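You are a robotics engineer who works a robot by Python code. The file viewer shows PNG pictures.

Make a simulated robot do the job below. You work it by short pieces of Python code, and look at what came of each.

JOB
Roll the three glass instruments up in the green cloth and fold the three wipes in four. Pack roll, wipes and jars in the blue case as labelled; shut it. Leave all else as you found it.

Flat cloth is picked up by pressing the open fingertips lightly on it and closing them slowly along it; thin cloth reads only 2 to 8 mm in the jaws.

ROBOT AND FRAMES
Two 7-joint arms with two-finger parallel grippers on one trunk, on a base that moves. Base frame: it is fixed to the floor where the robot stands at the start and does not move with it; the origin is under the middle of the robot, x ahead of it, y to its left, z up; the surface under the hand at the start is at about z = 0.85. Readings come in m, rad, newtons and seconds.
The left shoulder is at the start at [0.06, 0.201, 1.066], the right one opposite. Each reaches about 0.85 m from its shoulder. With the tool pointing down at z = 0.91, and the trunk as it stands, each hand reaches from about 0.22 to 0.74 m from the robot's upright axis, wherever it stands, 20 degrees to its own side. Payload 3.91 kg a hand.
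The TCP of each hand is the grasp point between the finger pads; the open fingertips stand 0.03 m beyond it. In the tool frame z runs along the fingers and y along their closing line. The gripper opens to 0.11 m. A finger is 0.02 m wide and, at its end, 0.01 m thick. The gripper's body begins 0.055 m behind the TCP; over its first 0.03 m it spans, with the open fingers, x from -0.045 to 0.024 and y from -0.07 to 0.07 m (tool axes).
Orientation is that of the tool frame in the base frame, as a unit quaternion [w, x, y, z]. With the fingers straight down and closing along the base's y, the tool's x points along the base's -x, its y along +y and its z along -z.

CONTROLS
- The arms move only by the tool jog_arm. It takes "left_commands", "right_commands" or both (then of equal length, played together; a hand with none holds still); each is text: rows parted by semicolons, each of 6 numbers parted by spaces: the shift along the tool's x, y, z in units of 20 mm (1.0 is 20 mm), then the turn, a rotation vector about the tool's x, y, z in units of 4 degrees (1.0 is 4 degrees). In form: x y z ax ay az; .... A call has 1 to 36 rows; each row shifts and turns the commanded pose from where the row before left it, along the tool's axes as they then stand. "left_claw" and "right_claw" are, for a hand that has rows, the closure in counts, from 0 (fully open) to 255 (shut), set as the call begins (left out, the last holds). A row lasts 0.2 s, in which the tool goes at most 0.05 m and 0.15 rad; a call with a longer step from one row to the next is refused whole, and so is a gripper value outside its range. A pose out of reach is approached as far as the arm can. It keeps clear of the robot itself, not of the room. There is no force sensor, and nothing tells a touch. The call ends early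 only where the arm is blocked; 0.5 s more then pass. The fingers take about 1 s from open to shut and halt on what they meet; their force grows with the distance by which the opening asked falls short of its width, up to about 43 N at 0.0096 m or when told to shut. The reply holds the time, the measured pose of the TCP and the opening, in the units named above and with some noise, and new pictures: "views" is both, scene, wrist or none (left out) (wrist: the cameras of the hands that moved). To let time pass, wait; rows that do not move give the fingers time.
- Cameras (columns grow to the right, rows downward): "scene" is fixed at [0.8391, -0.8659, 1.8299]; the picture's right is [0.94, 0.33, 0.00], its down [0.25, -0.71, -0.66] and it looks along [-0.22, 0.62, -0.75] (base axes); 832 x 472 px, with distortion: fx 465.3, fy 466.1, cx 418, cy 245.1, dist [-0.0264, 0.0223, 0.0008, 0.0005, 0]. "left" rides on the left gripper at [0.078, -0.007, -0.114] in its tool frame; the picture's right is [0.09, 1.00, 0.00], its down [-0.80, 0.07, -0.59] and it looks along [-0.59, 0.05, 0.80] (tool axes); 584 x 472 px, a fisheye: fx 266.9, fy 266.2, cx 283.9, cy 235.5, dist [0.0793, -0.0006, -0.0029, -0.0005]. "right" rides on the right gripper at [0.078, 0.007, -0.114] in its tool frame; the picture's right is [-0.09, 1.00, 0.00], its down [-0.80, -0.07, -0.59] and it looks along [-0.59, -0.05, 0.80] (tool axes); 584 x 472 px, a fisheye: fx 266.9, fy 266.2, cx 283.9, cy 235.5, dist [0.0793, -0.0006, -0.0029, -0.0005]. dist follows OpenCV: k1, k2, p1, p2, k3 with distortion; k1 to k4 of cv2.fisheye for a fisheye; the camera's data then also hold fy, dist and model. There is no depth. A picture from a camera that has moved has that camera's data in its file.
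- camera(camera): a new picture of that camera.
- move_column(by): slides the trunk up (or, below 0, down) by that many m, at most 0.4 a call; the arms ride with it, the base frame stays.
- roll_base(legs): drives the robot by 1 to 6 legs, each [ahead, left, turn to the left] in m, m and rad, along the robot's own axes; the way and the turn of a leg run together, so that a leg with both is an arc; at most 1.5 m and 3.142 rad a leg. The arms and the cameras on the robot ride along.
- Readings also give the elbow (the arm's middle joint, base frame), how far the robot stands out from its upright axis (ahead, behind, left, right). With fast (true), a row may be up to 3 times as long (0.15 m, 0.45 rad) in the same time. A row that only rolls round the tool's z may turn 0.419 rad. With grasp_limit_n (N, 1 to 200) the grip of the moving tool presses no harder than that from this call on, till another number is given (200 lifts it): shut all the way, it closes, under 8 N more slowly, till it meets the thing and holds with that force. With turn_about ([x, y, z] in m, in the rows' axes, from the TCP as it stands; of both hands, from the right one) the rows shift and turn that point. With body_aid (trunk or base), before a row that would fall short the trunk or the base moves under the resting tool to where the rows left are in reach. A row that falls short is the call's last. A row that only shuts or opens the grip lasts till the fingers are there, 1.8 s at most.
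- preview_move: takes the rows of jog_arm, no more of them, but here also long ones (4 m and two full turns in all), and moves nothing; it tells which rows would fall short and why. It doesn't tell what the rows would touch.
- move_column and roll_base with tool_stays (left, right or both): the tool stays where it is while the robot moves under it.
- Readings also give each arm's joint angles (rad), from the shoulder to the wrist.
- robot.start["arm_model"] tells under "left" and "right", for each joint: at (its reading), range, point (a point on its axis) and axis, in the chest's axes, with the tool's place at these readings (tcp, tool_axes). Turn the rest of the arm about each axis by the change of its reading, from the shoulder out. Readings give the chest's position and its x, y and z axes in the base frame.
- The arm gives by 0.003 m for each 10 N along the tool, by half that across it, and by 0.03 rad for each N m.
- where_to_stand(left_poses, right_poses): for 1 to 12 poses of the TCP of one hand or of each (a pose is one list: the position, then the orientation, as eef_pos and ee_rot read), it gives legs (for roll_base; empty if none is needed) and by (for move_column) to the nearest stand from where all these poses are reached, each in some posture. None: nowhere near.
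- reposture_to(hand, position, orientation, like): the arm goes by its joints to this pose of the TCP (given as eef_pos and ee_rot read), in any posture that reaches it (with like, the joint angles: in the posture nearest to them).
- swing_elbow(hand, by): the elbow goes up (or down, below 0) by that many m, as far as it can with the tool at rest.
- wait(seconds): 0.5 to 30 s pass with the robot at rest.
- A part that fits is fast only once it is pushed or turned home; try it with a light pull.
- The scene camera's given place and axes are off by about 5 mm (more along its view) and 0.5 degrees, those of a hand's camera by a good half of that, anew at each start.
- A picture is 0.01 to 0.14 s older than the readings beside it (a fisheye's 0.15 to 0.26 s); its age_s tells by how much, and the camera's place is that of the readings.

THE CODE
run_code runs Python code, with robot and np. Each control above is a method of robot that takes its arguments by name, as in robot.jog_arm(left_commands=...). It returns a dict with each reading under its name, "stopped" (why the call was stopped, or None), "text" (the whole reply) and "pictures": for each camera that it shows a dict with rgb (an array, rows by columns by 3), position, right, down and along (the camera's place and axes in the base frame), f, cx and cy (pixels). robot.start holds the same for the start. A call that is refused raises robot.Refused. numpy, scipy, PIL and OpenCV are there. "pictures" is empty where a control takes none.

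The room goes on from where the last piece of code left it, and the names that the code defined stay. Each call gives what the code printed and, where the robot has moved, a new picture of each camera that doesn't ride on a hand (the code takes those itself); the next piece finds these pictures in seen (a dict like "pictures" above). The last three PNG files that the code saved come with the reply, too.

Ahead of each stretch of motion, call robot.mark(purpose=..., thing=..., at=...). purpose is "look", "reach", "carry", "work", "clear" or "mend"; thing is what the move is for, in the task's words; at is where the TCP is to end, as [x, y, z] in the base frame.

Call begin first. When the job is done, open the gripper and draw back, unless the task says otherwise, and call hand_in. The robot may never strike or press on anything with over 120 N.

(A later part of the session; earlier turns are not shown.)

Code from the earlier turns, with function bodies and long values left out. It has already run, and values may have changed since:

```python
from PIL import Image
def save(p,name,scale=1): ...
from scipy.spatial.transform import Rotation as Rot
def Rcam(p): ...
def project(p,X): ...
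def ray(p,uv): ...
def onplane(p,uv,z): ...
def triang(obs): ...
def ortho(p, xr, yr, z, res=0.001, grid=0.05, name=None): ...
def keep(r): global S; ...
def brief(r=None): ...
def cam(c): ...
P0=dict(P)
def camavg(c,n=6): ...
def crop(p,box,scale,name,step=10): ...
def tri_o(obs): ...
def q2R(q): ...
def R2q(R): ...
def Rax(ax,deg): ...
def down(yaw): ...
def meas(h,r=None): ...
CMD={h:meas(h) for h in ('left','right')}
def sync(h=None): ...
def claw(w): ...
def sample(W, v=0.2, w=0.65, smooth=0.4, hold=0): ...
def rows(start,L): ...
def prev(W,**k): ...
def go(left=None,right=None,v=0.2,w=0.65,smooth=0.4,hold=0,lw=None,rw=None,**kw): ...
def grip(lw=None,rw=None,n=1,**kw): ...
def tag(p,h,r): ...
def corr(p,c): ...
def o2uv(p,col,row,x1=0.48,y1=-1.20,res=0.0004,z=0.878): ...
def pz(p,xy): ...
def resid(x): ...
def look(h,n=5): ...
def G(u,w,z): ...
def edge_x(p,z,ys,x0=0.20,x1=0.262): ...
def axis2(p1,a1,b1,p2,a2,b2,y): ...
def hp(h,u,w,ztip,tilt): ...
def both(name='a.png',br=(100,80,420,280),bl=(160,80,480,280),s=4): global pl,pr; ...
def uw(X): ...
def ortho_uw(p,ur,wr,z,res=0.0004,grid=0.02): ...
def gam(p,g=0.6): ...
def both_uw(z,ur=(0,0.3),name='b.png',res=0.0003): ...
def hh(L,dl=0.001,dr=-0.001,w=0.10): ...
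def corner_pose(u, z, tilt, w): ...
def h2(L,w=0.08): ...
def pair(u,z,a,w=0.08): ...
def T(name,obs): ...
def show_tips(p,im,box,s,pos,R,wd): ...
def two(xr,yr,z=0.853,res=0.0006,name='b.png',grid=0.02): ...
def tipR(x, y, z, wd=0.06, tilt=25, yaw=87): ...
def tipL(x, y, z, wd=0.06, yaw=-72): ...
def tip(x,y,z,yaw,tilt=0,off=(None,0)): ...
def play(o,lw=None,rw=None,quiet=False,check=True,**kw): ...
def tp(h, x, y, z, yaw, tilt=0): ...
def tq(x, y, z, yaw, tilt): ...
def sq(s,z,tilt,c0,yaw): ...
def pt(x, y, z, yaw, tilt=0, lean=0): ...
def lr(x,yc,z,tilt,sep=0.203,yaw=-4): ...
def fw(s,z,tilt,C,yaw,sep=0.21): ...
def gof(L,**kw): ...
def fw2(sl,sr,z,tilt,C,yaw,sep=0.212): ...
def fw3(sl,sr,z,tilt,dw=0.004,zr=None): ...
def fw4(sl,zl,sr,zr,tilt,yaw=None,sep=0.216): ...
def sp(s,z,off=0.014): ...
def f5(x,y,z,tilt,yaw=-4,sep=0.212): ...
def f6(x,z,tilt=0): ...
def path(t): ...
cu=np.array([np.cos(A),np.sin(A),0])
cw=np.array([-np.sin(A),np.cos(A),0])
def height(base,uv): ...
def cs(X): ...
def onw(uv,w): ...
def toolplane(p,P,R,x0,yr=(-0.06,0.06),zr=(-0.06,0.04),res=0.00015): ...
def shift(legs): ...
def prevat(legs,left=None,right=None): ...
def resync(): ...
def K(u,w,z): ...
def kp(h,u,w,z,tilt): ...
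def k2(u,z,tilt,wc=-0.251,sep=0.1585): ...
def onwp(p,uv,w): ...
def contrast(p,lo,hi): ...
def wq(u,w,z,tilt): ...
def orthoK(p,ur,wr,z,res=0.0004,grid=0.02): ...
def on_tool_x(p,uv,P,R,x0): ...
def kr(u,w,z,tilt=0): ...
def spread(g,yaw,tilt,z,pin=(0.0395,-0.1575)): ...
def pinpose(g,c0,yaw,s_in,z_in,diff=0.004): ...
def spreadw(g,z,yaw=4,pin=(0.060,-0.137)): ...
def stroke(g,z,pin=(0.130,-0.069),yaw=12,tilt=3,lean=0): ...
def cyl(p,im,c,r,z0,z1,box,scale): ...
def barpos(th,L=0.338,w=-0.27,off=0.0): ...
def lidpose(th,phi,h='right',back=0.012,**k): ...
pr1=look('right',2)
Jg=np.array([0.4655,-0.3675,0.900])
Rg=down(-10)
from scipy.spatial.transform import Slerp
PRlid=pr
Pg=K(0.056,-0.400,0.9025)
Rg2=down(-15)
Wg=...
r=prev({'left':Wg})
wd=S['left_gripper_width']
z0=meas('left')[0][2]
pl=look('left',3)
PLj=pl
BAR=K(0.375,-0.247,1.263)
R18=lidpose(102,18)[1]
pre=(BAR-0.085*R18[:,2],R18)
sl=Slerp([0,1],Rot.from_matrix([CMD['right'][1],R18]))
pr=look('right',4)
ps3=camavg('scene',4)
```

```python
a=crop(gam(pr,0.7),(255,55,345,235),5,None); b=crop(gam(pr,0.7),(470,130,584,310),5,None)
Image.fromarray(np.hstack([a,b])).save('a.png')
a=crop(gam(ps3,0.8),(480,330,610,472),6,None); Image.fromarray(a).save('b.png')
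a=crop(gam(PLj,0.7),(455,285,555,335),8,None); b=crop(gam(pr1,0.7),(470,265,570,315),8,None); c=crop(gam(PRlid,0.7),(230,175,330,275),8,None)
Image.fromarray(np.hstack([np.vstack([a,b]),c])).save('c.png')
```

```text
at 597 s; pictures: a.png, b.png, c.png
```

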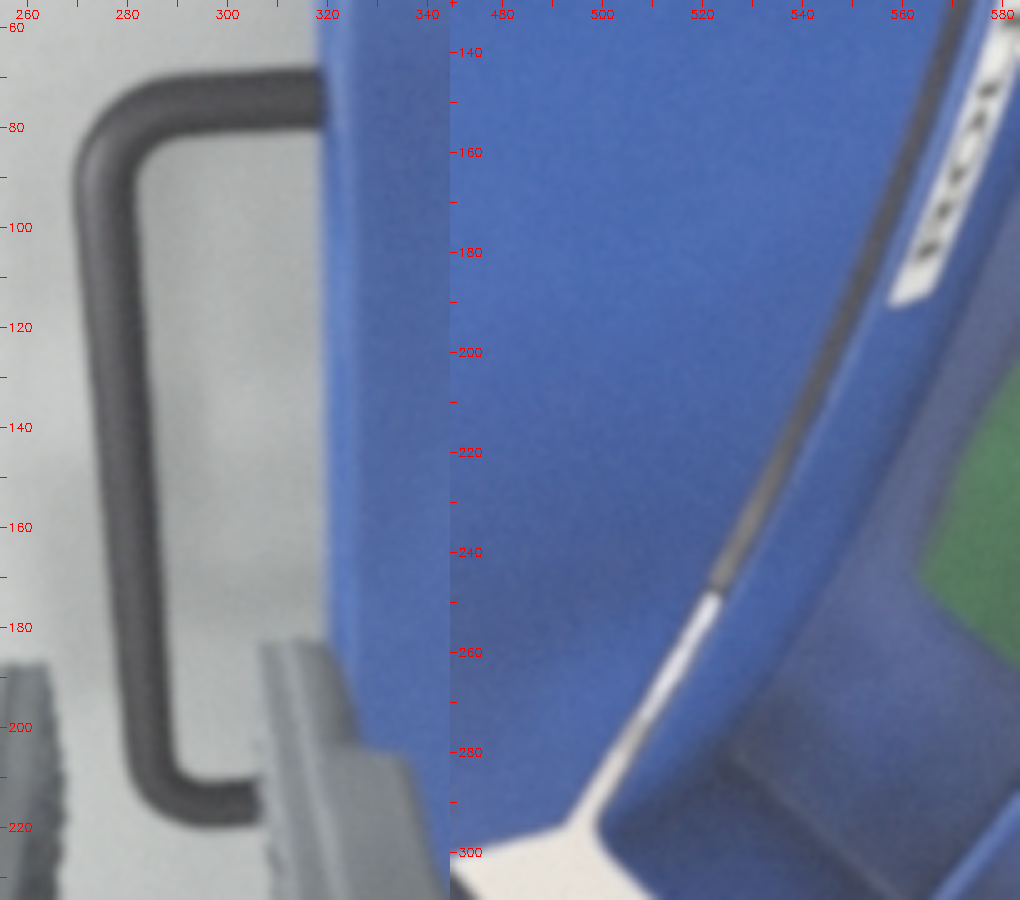

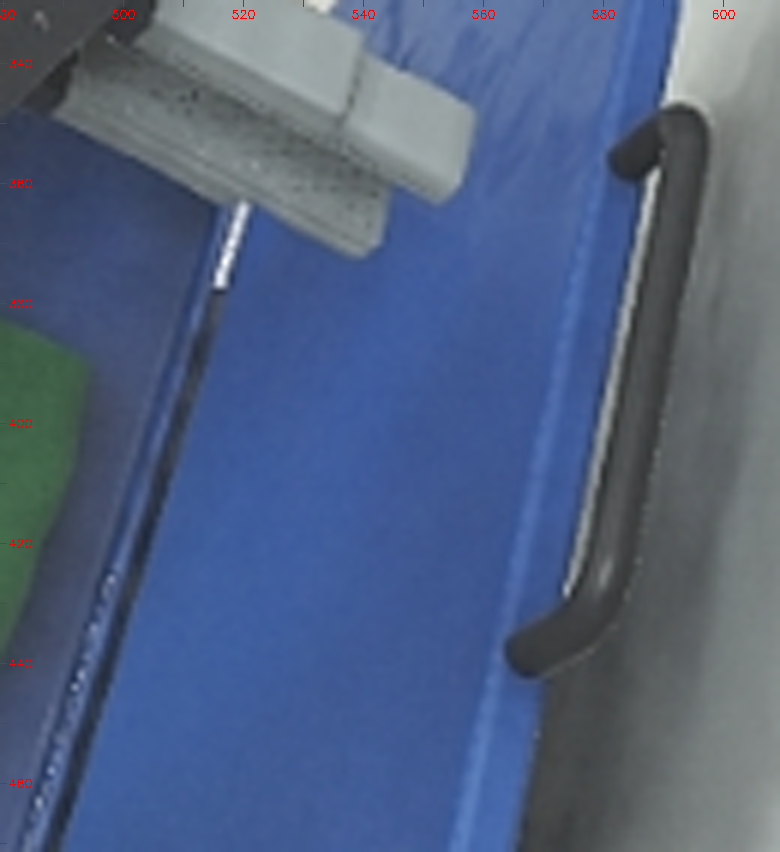

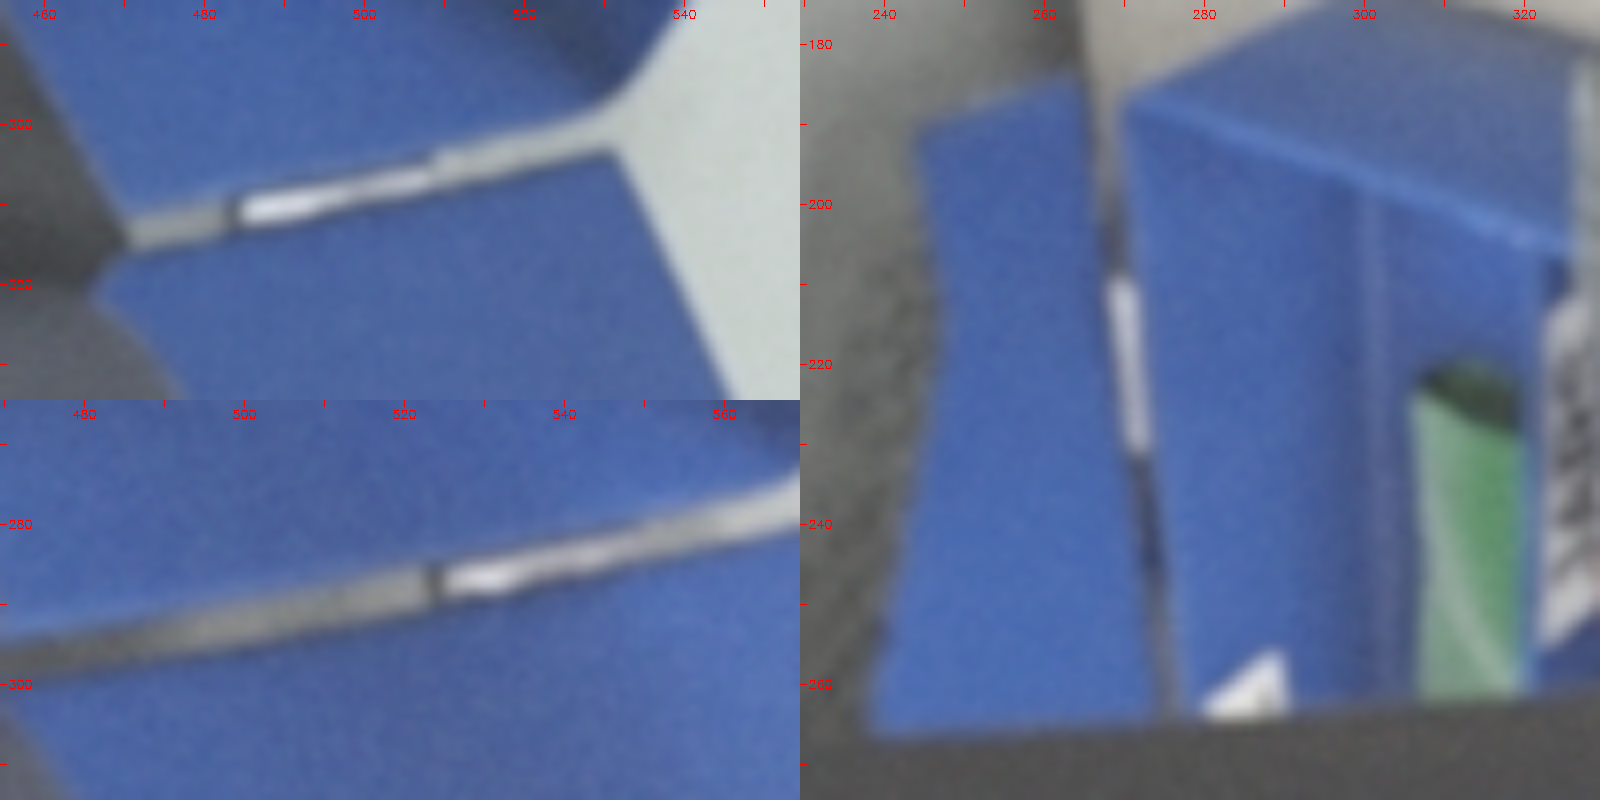

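```python
def fitline(obs,name):
    A=[];b=[]
    for p,uv in obs:
        d=ray(p,uv)[0]; o=cs(p['position'])[0]; du,dz=d@cu,d[2]
        n=np.array([-dz,du])/np.hypot(du,dz); A.append(n); b.append(n@np.array([o[0],o[2]]))
    A=np.array(A);b=np.array(b); x=np.linalg.lstsq(A,b,rcond=None)[0]
    ws=[]
    for p,uv in obs:
        d=ray(p,uv)[0]; o=cs(p['position'])[0]; e=np.array([d@cu,d[2]]); t=(x-np.array([o[0],o[2]]))@e/(e@e); ws.append(o[1]+t*(d@cw))
    print(name,x.round(4),'res',(A@x-b).round(4),'w',np.round(ws,3)); return x
H1=fitline([(PLj,(484,311)),(PLj,(508,306.3)),(pr1,(524.5,287.3)),(pr1,(548,282.5)),(PRlid,(269.3,209)),(PRlid,(271.3,231)),(pr,(521.8,249)),(pr,(508,273)),(ps3,(516,377.5))],'hinge')
H2=fitline([(PLj,(484,311)),(PLj,(508,306.3)),(pr1,(524.5,287.3)),(pr1,(548,282.5)),(PRlid,(269.3,209)),(PRlid,(271.3,231)),(pr,(521.8,249)),(pr,(508,273))],'hinge hands')
B1=fitline([(pr,(275.7,100)),(pr,(279.3,140)),(pr,(283,190)),(ps3,(592.5,360)),(ps3,(586.4,395)),(ps3,(581.8,420))],'bar')
E1=fitline([(pr,(319.5,100)),(pr,(320.3,160)),(ps3,(576,375)),(ps3,(568,415))],'edge in')
print('radius',np.linalg.norm(B1-H2),'angle',np.degrees(np.arctan2(B1[1]-H2[1],-(B1[0]-H2[0]))))
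print('edge radius',np.linalg.norm(E1-H2),'angle',np.degrees(np.arctan2(E1[1]-H2[1],-(E1[0]-H2[0]))))
for nm,uv in (('postR',(300,74.8)),('postL',(300,215))):
    d=ray(pr,uv)[0]; o=cs(pr['position'])[0]; t=(B1[0]-0.002-o[0])/(d@cu); print(nm,(o[1]+t*(d@cw)).round(4))
# scene camera check against the right fingertips
p,R=meas('right'); g=S['right_gripper_width']
for sy in (-1,1):
    for sx in (-1,1):
        X=p+R@np.array([0.01*sx,sy*(g/2+0.010),0.03]); print(sy,sx,X.round(3),project(ps3,X).round(1))
```

```text
hinge [0.2996 0.9389] res [ 0.0029  0.0021  0.0004  0.0002 -0.0016 -0.0031 -0.0017 -0.0027  0.0043] w [-0.104 -0.055 -0.102 -0.053 -0.444 -0.39  -0.1   -0.051 -0.097]
hinge hands [0.3037 0.9355] res [ 0.0022  0.0014  0.0001 -0.0002 -0.0015 -0.003   0.001   0.0001] w [-0.1   -0.05  -0.096 -0.047 -0.441 -0.387 -0.097 -0.048]
bar [0.3758 1.2643] res [ 0.0001  0.0002 -0.0003  0.0006 -0.0002 -0.0004] w [-0.292 -0.261 -0.216 -0.202 -0.254 -0.289]
edge in [0.3636 1.235 ] res [ 0.0001 -0.0001  0.0003 -0.0003] w [-0.29  -0.243 -0.215 -0.275]
radius 0.33657188164364643 angle 102.37462568732069
edge radius 0.305395667029888 angle 101.30621438468692
postR -0.3084
postL -0.1887
-1 -1 [ 0.912 -0.539  1.3  ] [[557.6 350.9]]
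-1 1 [ 0.911 -0.559  1.3  ] [[554.5 364.4]]
1 -1 [ 0.899 -0.539  1.258] [[540.7 363.1]]
1 1 [ 0.898 -0.559  1.258] [[537.4 376. ]]
at 597 s; pictures: none, as the robot has not moved
```

```python
HU,HZ=0.299,0.939
B0=np.array([0.3758,1.2643]); LB=np.hypot(B0[0]-HU,B0[1]-HZ); TH0=np.degrees(np.arctan2(B0[1]-HZ,-(B0[0]-HU))); print(LB,TH0)
print('wall',cs(onplane(PRlid,(265,185),0.85)),cs(onplane(PRlid,(252,50),0.85)))
def LP(th,phi,back=0.015): return lidpose(th,phi,back=back,L=LB,w=-0.248)
for ph1 in (18,25,32):
    L=[LP(TH0,18)]+[LP(th,18+(ph1-18)*min(1,(TH0-th)/(TH0-1))) for th in np.linspace(98,1,18)]
    e=L[-1]; L+= [(e[0]-0.05*e[1][:,2],e[1]),(e[0]+[-0.06,-0.05,0.12],lidpose(0,50)[1])]
    r=robot.preview_move(right_commands=rows(CMD['right'],L)); print(ph1,r['text'][:300])
```

```text
0.3342429206430557 103.28370792712968
wall [[ 0.4076 -0.4323  0.85  ]] [[ 0.3993 -0.7404  0.85  ]]
18 every row is in reach
25 every row is in reach
32 every row is in reach
at 597 s; pictures: scene
```

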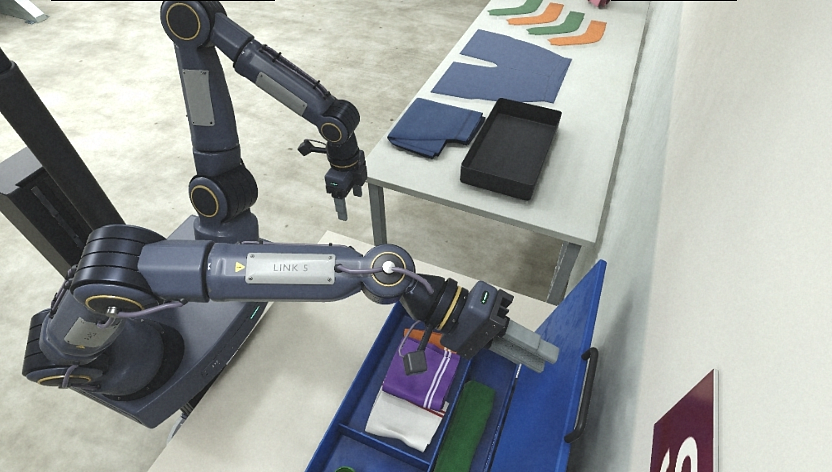

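```python
G=LP(TH0,18)
robot.mark(purpose='reach',thing='lid of the blue case',at=G[0].round(3).tolist())
go(right=[(G[0]-0.035*G[1][:,2],G[1]),G],v=[0.1,0.06],quiet=True)
brief(); print(G[0].round(4))
pr=look('right',3); ps3=camavg('scene',3)
Image.fromarray(np.hstack([crop(gam(pr,0.75),(200,90,380,280),4,None),crop(ps3,(520,320,615,447),6,None)[:760]])).save('a.png')
```

```text
stopped None | clock 598.5 | left_eef_pos [0.4288, -0.1688, 1.0797] | left_ee_rot [-0.002, -0.001, 1.0, -0.003] | left_gripper_width 0.0745 | right_eef_pos [0.9445, -0.5519, 1.2684] | right_ee_rot [0.404, -0.559, 0.582, -0.432] | right_gripper_width 0.0238 | robot x, y, heading [0.118, -0.4909, -0.062] | trunk travel left (down, up) [-0.579, 0.011] | 
[ 0.9461 -0.5601  1.2689]
at 598 s; pictures: scene, a.png
```

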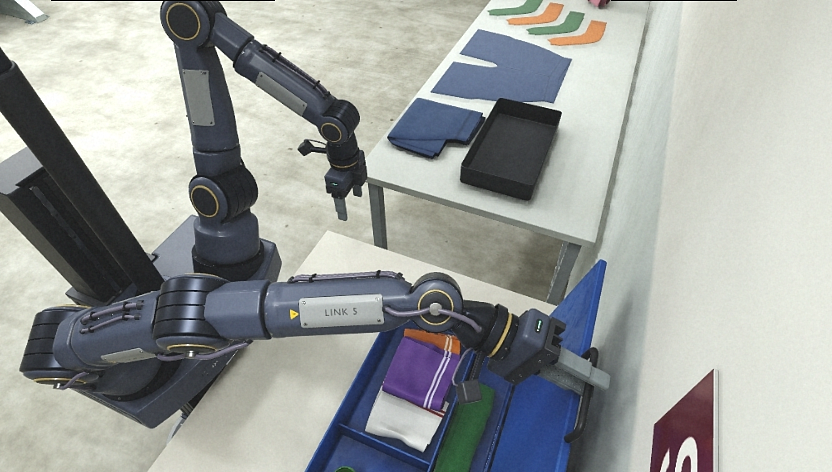

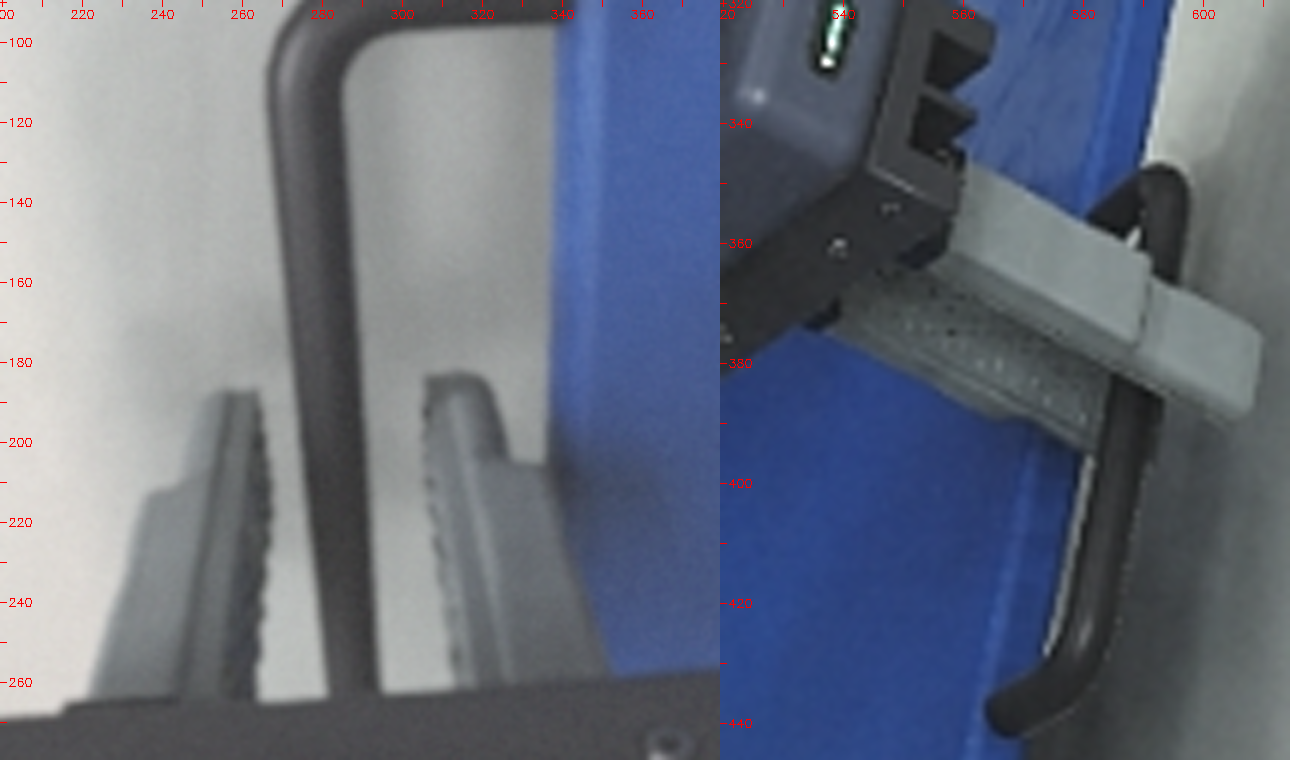

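```python
p,R=meas('right'); print(np.degrees(Rot.from_matrix(R@CMD['right'][1].T).as_rotvec()), p-CMD['right'][0])
B2=fitline([(pr,(277.5,130)),(pr,(282,190)),(pr,(287.8,255)),(ps3,(592.5,360)),(ps3,(586,400)),(ps3,(581.8,420))],'bar')
print('bar in tool',R.T@(K(B2[0],cs(p)[0][1],B2[1])-p))
```

```text
[-0.7539559  -0.43583365  0.80980116] [-0.00155774  0.00818332 -0.00053525]
bar [0.3762 1.2636] res [ 0.0003 -0.0002 -0.0001  0.0008 -0.0006 -0.0002] w [-0.287 -0.252 -0.204 -0.202 -0.261 -0.288]
bar in tool [ 0.00014151 -0.00043536  0.01737265]
at 598 s; pictures: none, as the robot has not moved
```

```python
sync('right')
B0=np.array([0.3760,1.2640]); LB=np.hypot(B0[0]-HU,B0[1]-HZ); TH0=np.degrees(np.arctan2(B0[1]-HZ,-(B0[0]-HU)))
WB=float(cs(meas('right')[0])[0][1]); print(WB)
def LP(th,phi,back=0.015): return lidpose(th,phi,back=back,L=LB,w=WB)
def PH(th): return 18+(28-18)*np.clip((70-th)/69,0,1)
robot.mark(purpose='work',thing='lid of the blue case',at=LP(1,28)[0].round(3).tolist())
play({'right':[LP(TH0,18)]*3},None,0.0,grasp_limit_n=15,quiet=True)
brief(); print(meas('right')[0]-CMD['right'][0])
assert 0.005<S['right_gripper_width']<0.014
ths=list(np.linspace(TH0,14,19)[1:])
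go(right=[LP(t,PH(t)) for t in ths],v=[0.08,0.11]+[0.14]*14+[0.11,0.08],smooth=0.4)
p,R=meas('right'); b=cs(p+0.015*R[:,2])[0]; print('bar',b,'radius',np.hypot(b[0]-HU,b[2]-HZ),'angle',np.degrees(np.arctan2(b[2]-HZ,HU-b[0])))
pr=look('right',3); pl=look('left',3)
save(gam(pr,0.8),'r.png',1.5); save(gam(pl,0.8),'l.png',1.5)
```

```text
-0.2399
stopped None | clock 599.6 | left_eef_pos [0.429, -0.1688, 1.0797] | left_ee_rot [-0.002, -0.001, 1.0, -0.003] | left_gripper_width 0.0745 | right_eef_pos [0.9465, -0.5518, 1.268] | right_ee_rot [0.402, -0.552, 0.591, -0.429] | right_gripper_width 0.0118 | robot x, y, heading [0.118, -0.4909, -0.062] | trunk travel left (down, up) [-0.579, 0.011] | 
[-0.00027299  0.00021248 -0.00063525]
t=604.5 right at [ 0.5432 -0.5256  1.0258] err mm [-4.1  0.9 -0.6] deg [-0.  -0.1 -0.2] w 0.01
bar [-0.0292 -0.2393  1.0192] radius 0.33785689278154446 angle 13.731875355862773
at 605 s; pictures: scene, r.png, l.png
```

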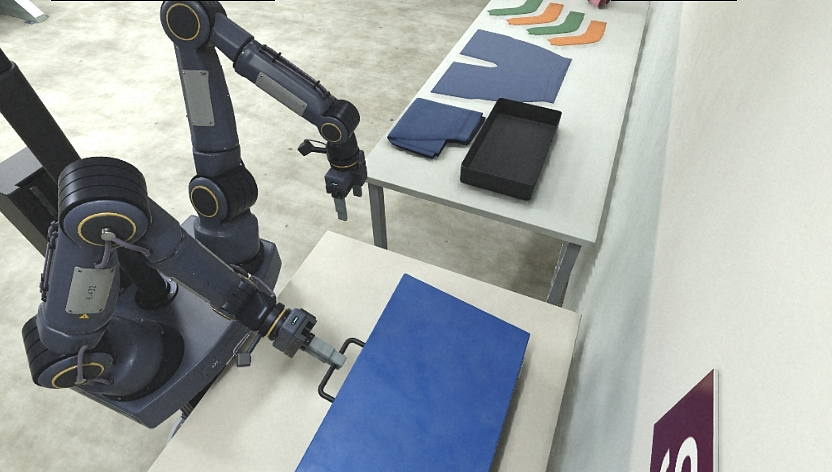

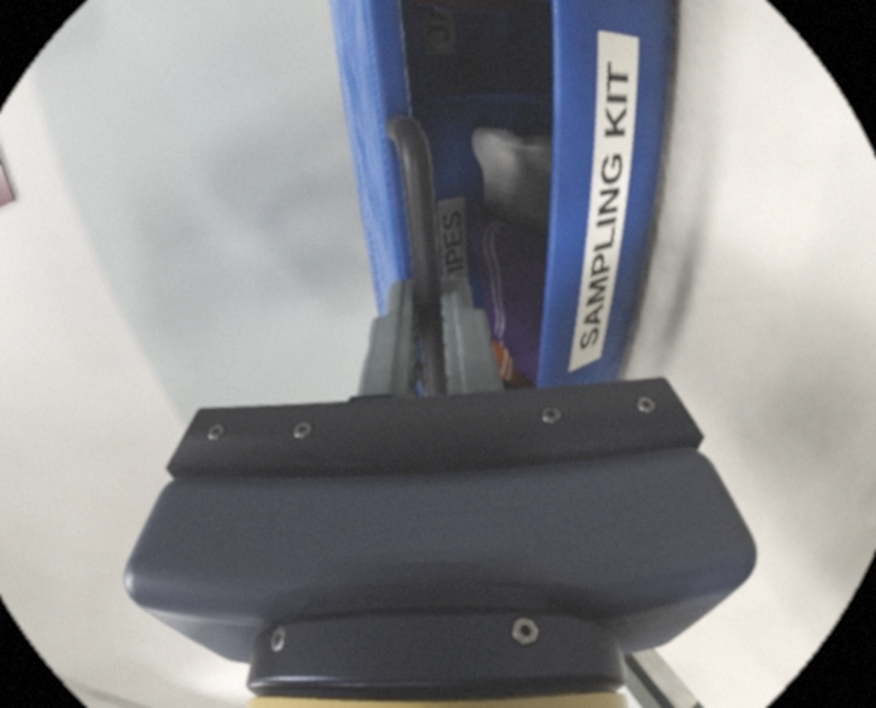

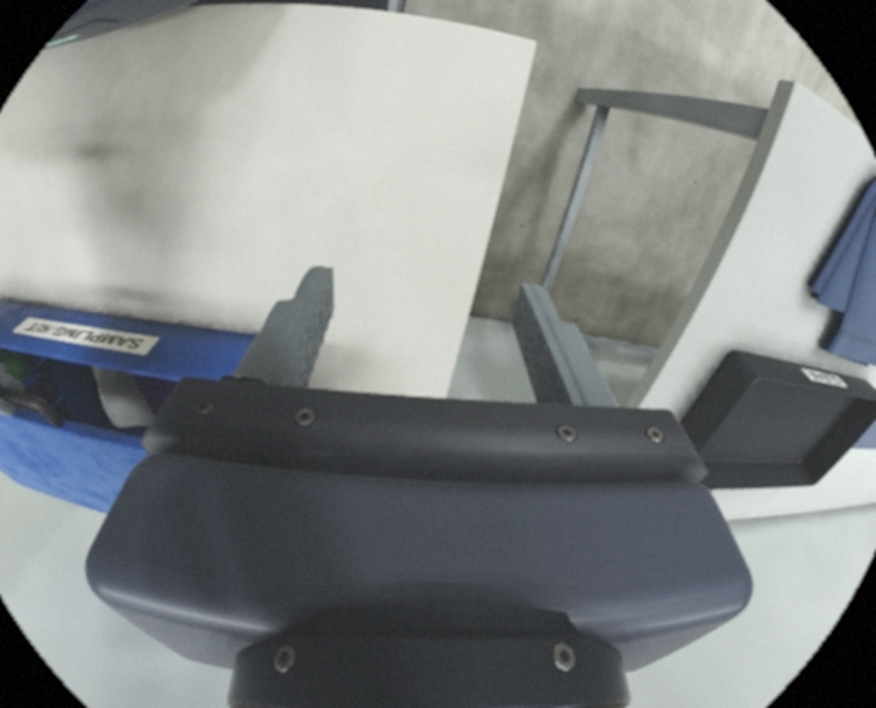

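```python
ps3=camavg('scene',3)
Image.fromarray(np.hstack([crop(gam(pr,0.7),(240,40,400,270),4,None),crop(ps3,(290,310,390,425),8,None)])).save('a.png')
p,R=meas('right'); print(p, cs(p))
```

```text
[ 0.5432 -0.5256  1.0258] [[-0.0427 -0.2392  1.0258]]
at 605 s; pictures: a.png
```

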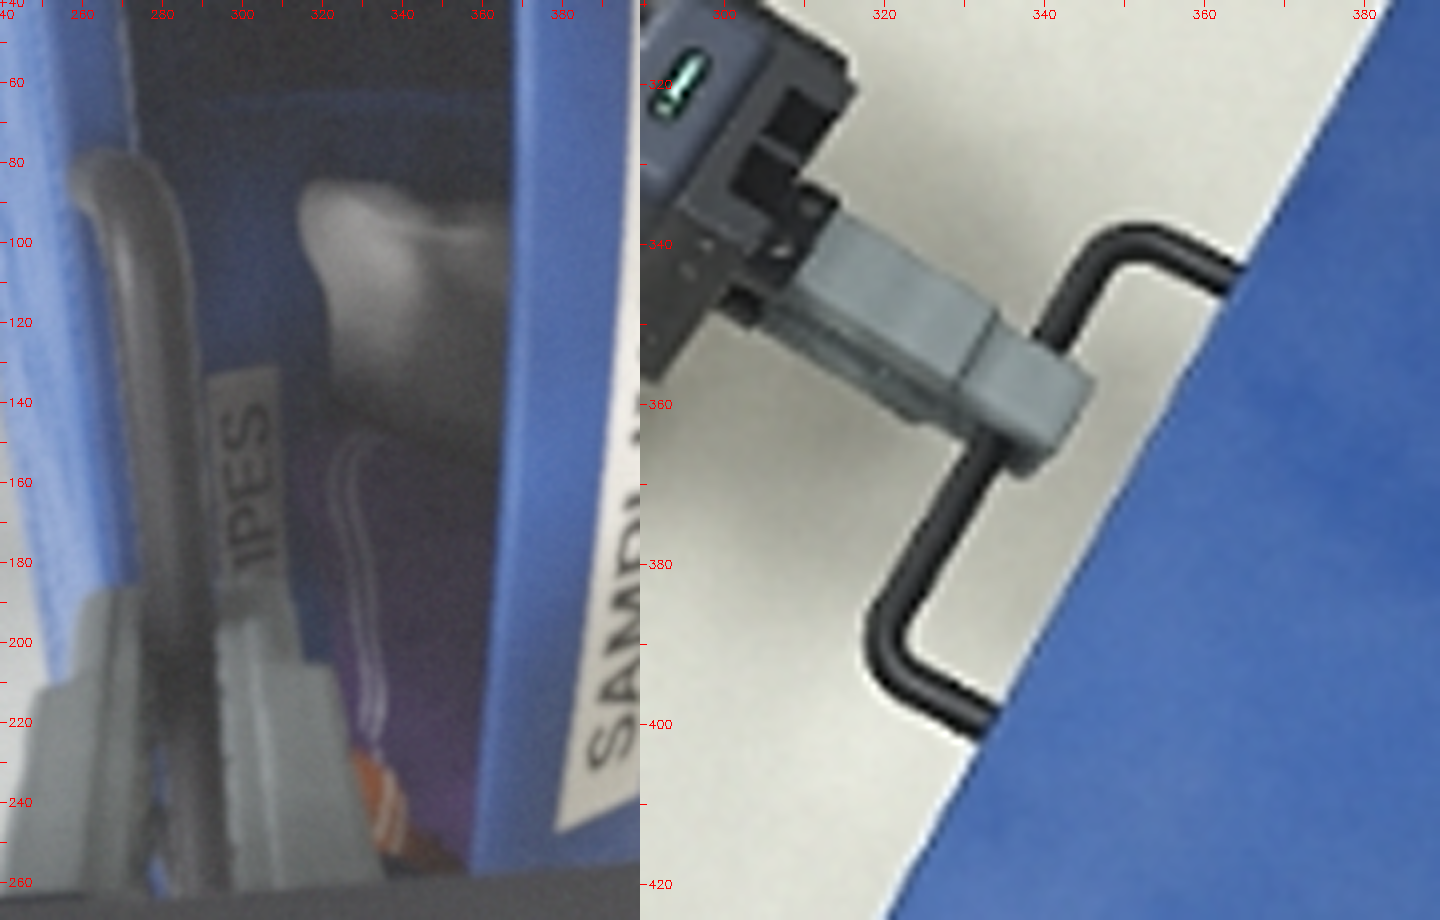

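```python
def onu(p,uv,u):
    d=ray(p,uv)[0]; o=cs(p['position'])[0]; t=(u-o[0])/(d@cu); return cs(p['position']+t*d)[0]
rim=onu(pr,(367.5,140),0.0); und=onu(pr,(272.3,65),HU-0.303*np.cos(np.radians(12.5))); print(rim,und)
ang=np.degrees(np.arcsin((und[2]-rim[2])/0.303)); print('lid angle',ang)
th_end=14-ang; print('end',th_end)
th_end=float(np.clip(th_end,0.5,2.2))
go(right=[LP(9,PH(9),back=0.013),LP(4.5,PH(4.5),back=0.012),LP(th_end,28,back=0.012)],v=[0.07,0.05,0.025],smooth=0.4)
p,R=meas('right'); print(cs(p))
pr=look('right',3); pl=look('left',3)
Image.fromarray(np.hstack([crop(gam(pr,0.7),(220,0,420,270),3.4,None)[:900],crop(gam(pl,0.7),(0,170,190,350),5,None)])).save('a.png')
```

```text
[-0.     -0.2594  0.9334] [ 0.0032 -0.3176  1.0036]
lid angle 13.396187176170821
end 0.6038128238291787
t=607.1 right at [ 0.5351 -0.5251  0.9549] err mm [-5.2  1.   6.7] deg [-0.2 -1.1 -0.2] w 0.01
[[-0.0508 -0.2392  0.9549]]
at 607 s; pictures: scene, a.png
```

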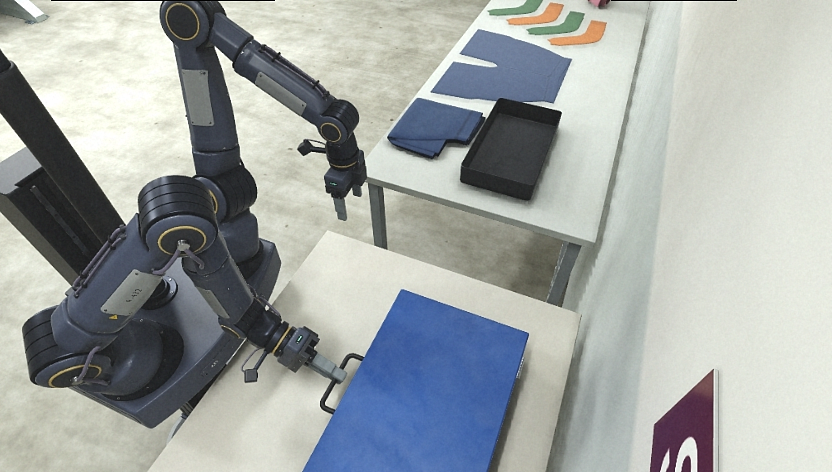

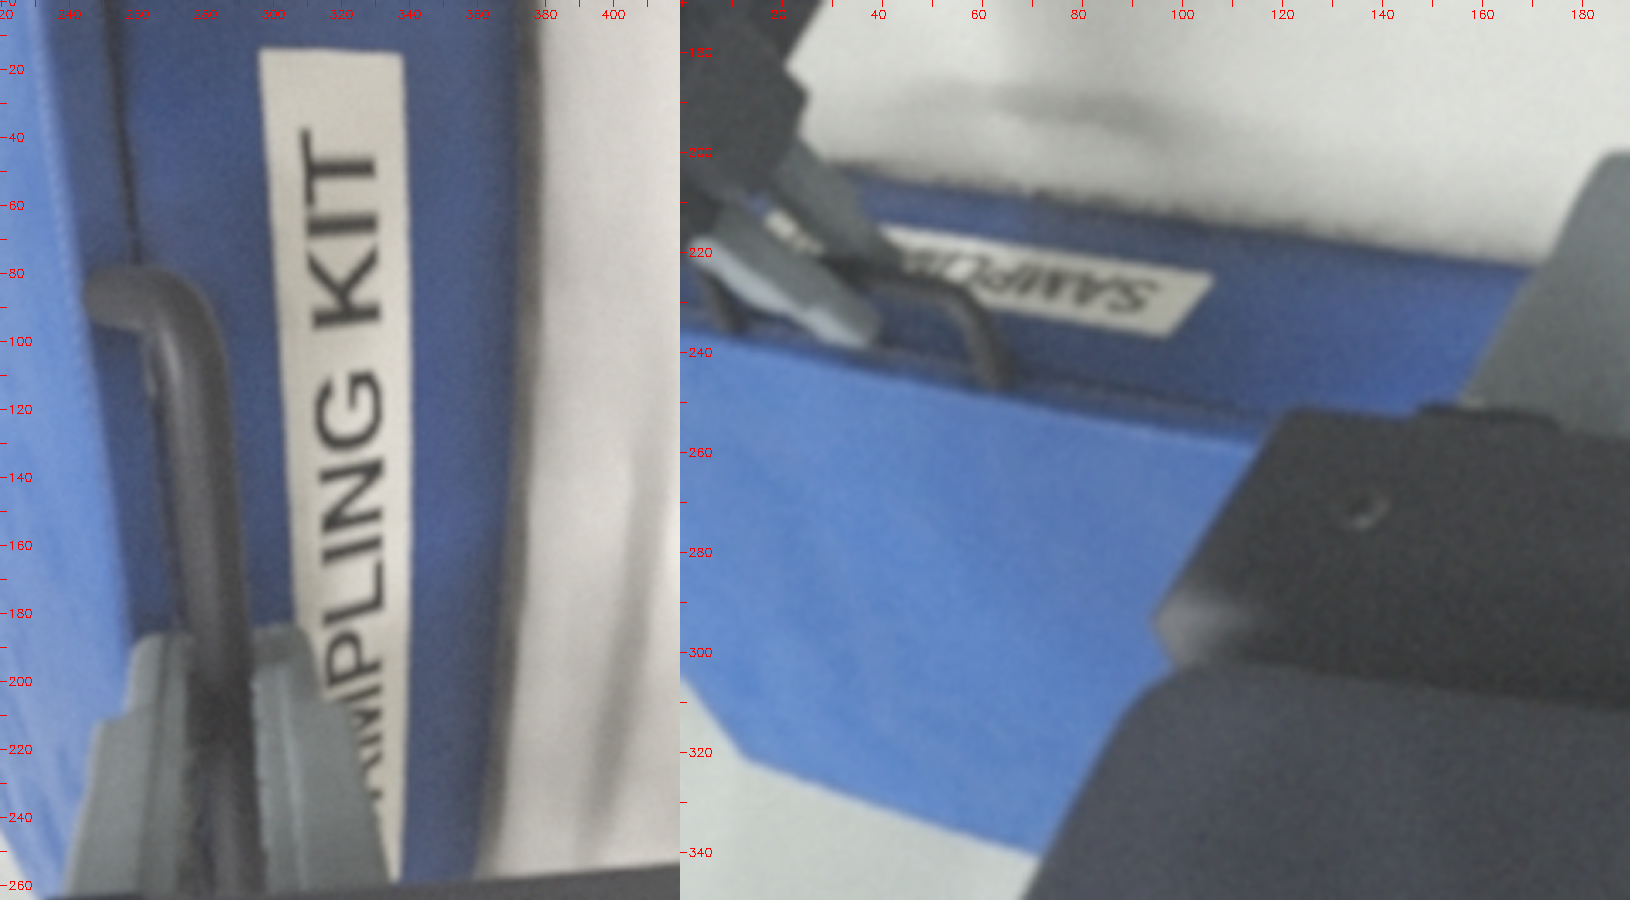

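```python
c=CMD['right']; q=(c[0]+[-0.001,0,0.006],c[1])
rest=(np.array([0.44,-0.68,1.08]),lidpose(0,55)[1])
robot.mark(purpose='clear',thing='lid of the blue case',at=rest[0].tolist())
play({'right':[q,q,q]},None,0.028,grasp_limit_n=25,quiet=True)
print(S['right_gripper_width'],meas('right')[0])
assert S['right_gripper_width']>0.022
go(right=[(q[0]-0.03*q[1][:,2],q[1])],v=0.08,smooth=0.2,quiet=True)
pr1=look('right',2)
go(right=[rest],v=0.16,rw=0.09,quiet=True)
brief()
pr=look('right',3); pl=look('left',3); ps3=camavg('scene',3)
save(gam(pr1,0.8),'a.png',1.5); save(gam(pr,0.8),'r.png',1.5)
Image.fromarray(np.hstack([crop(P0['scene'],(280,240,620,472),2.5,None),crop(ps3,(280,240,620,472),2.5,None)])).save('b.png')
```

```text
0.028 [ 0.5351 -0.5243  0.9537]
stopped None | clock 611.6 | left_eef_pos [0.4285, -0.1695, 1.08] | left_ee_rot [-0.002, -0.001, 1.0, -0.003] | left_gripper_width 0.0745 | right_eef_pos [0.4343, -0.6805, 1.0804] | right_ee_rot [0.203, -0.651, 0.698, -0.217] | right_gripper_width 0.09 | robot x, y, heading [0.118, -0.4909, -0.062] | trunk travel left (down, up) [-0.579, 0.011] |
at 612 s; pictures: scene, a.png, r.png, b.png
```

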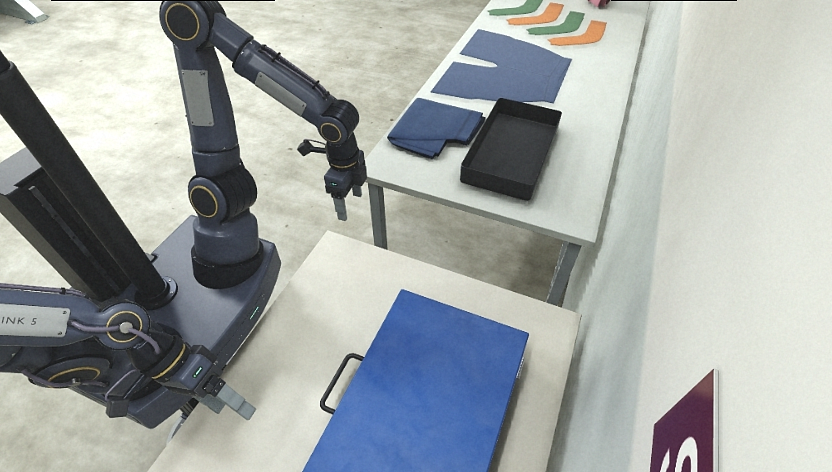

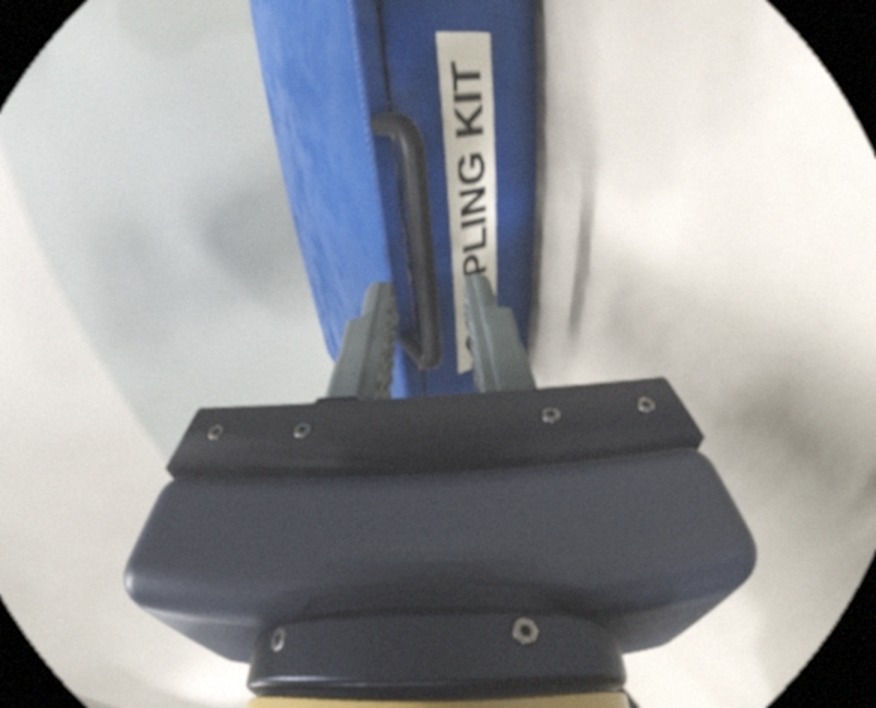

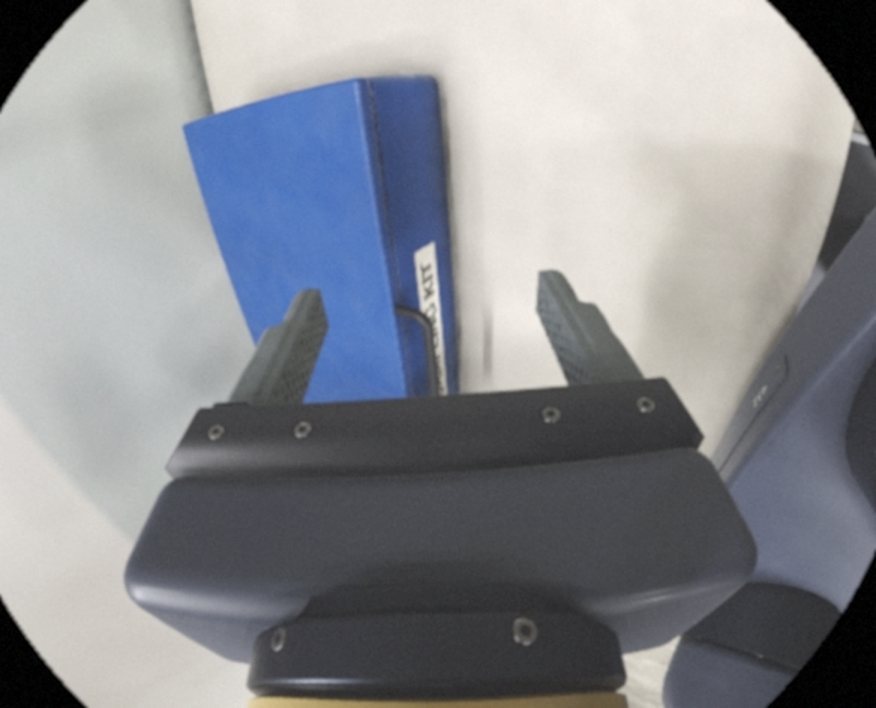

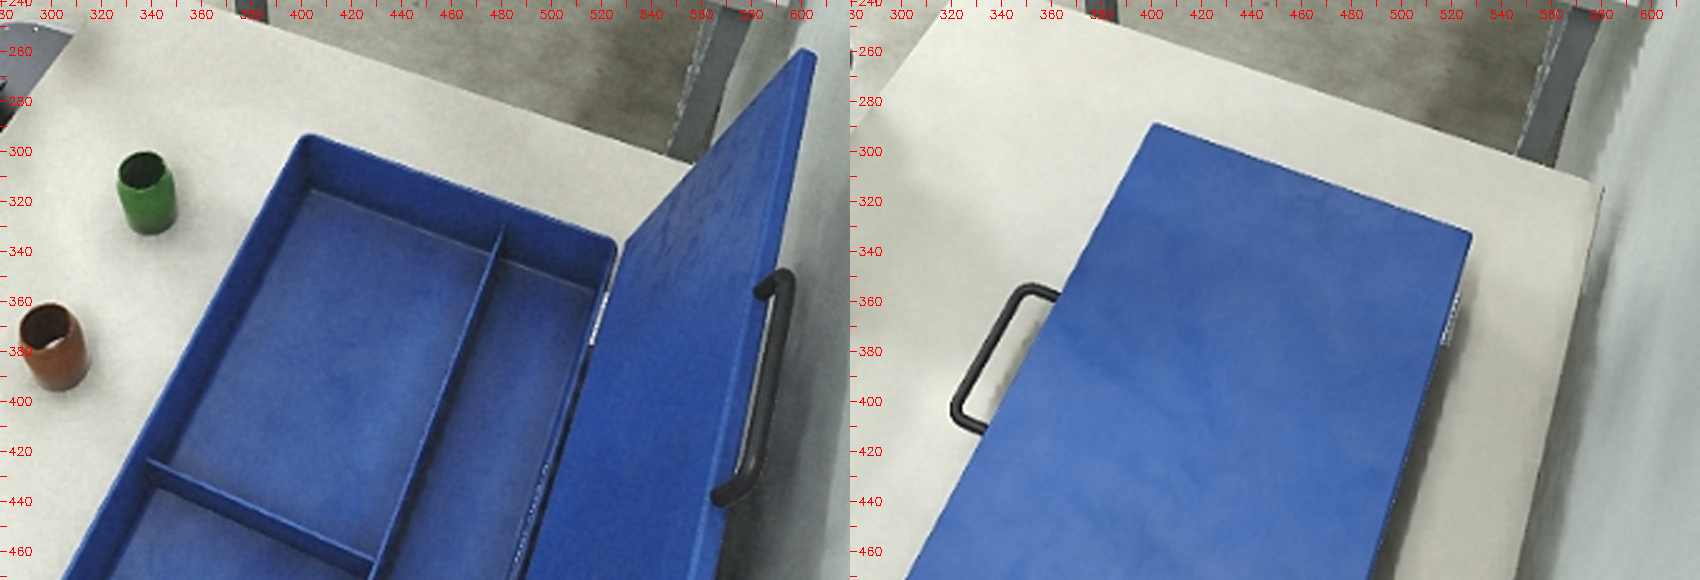

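Request:
hand_in()

```text
Handed in.
```

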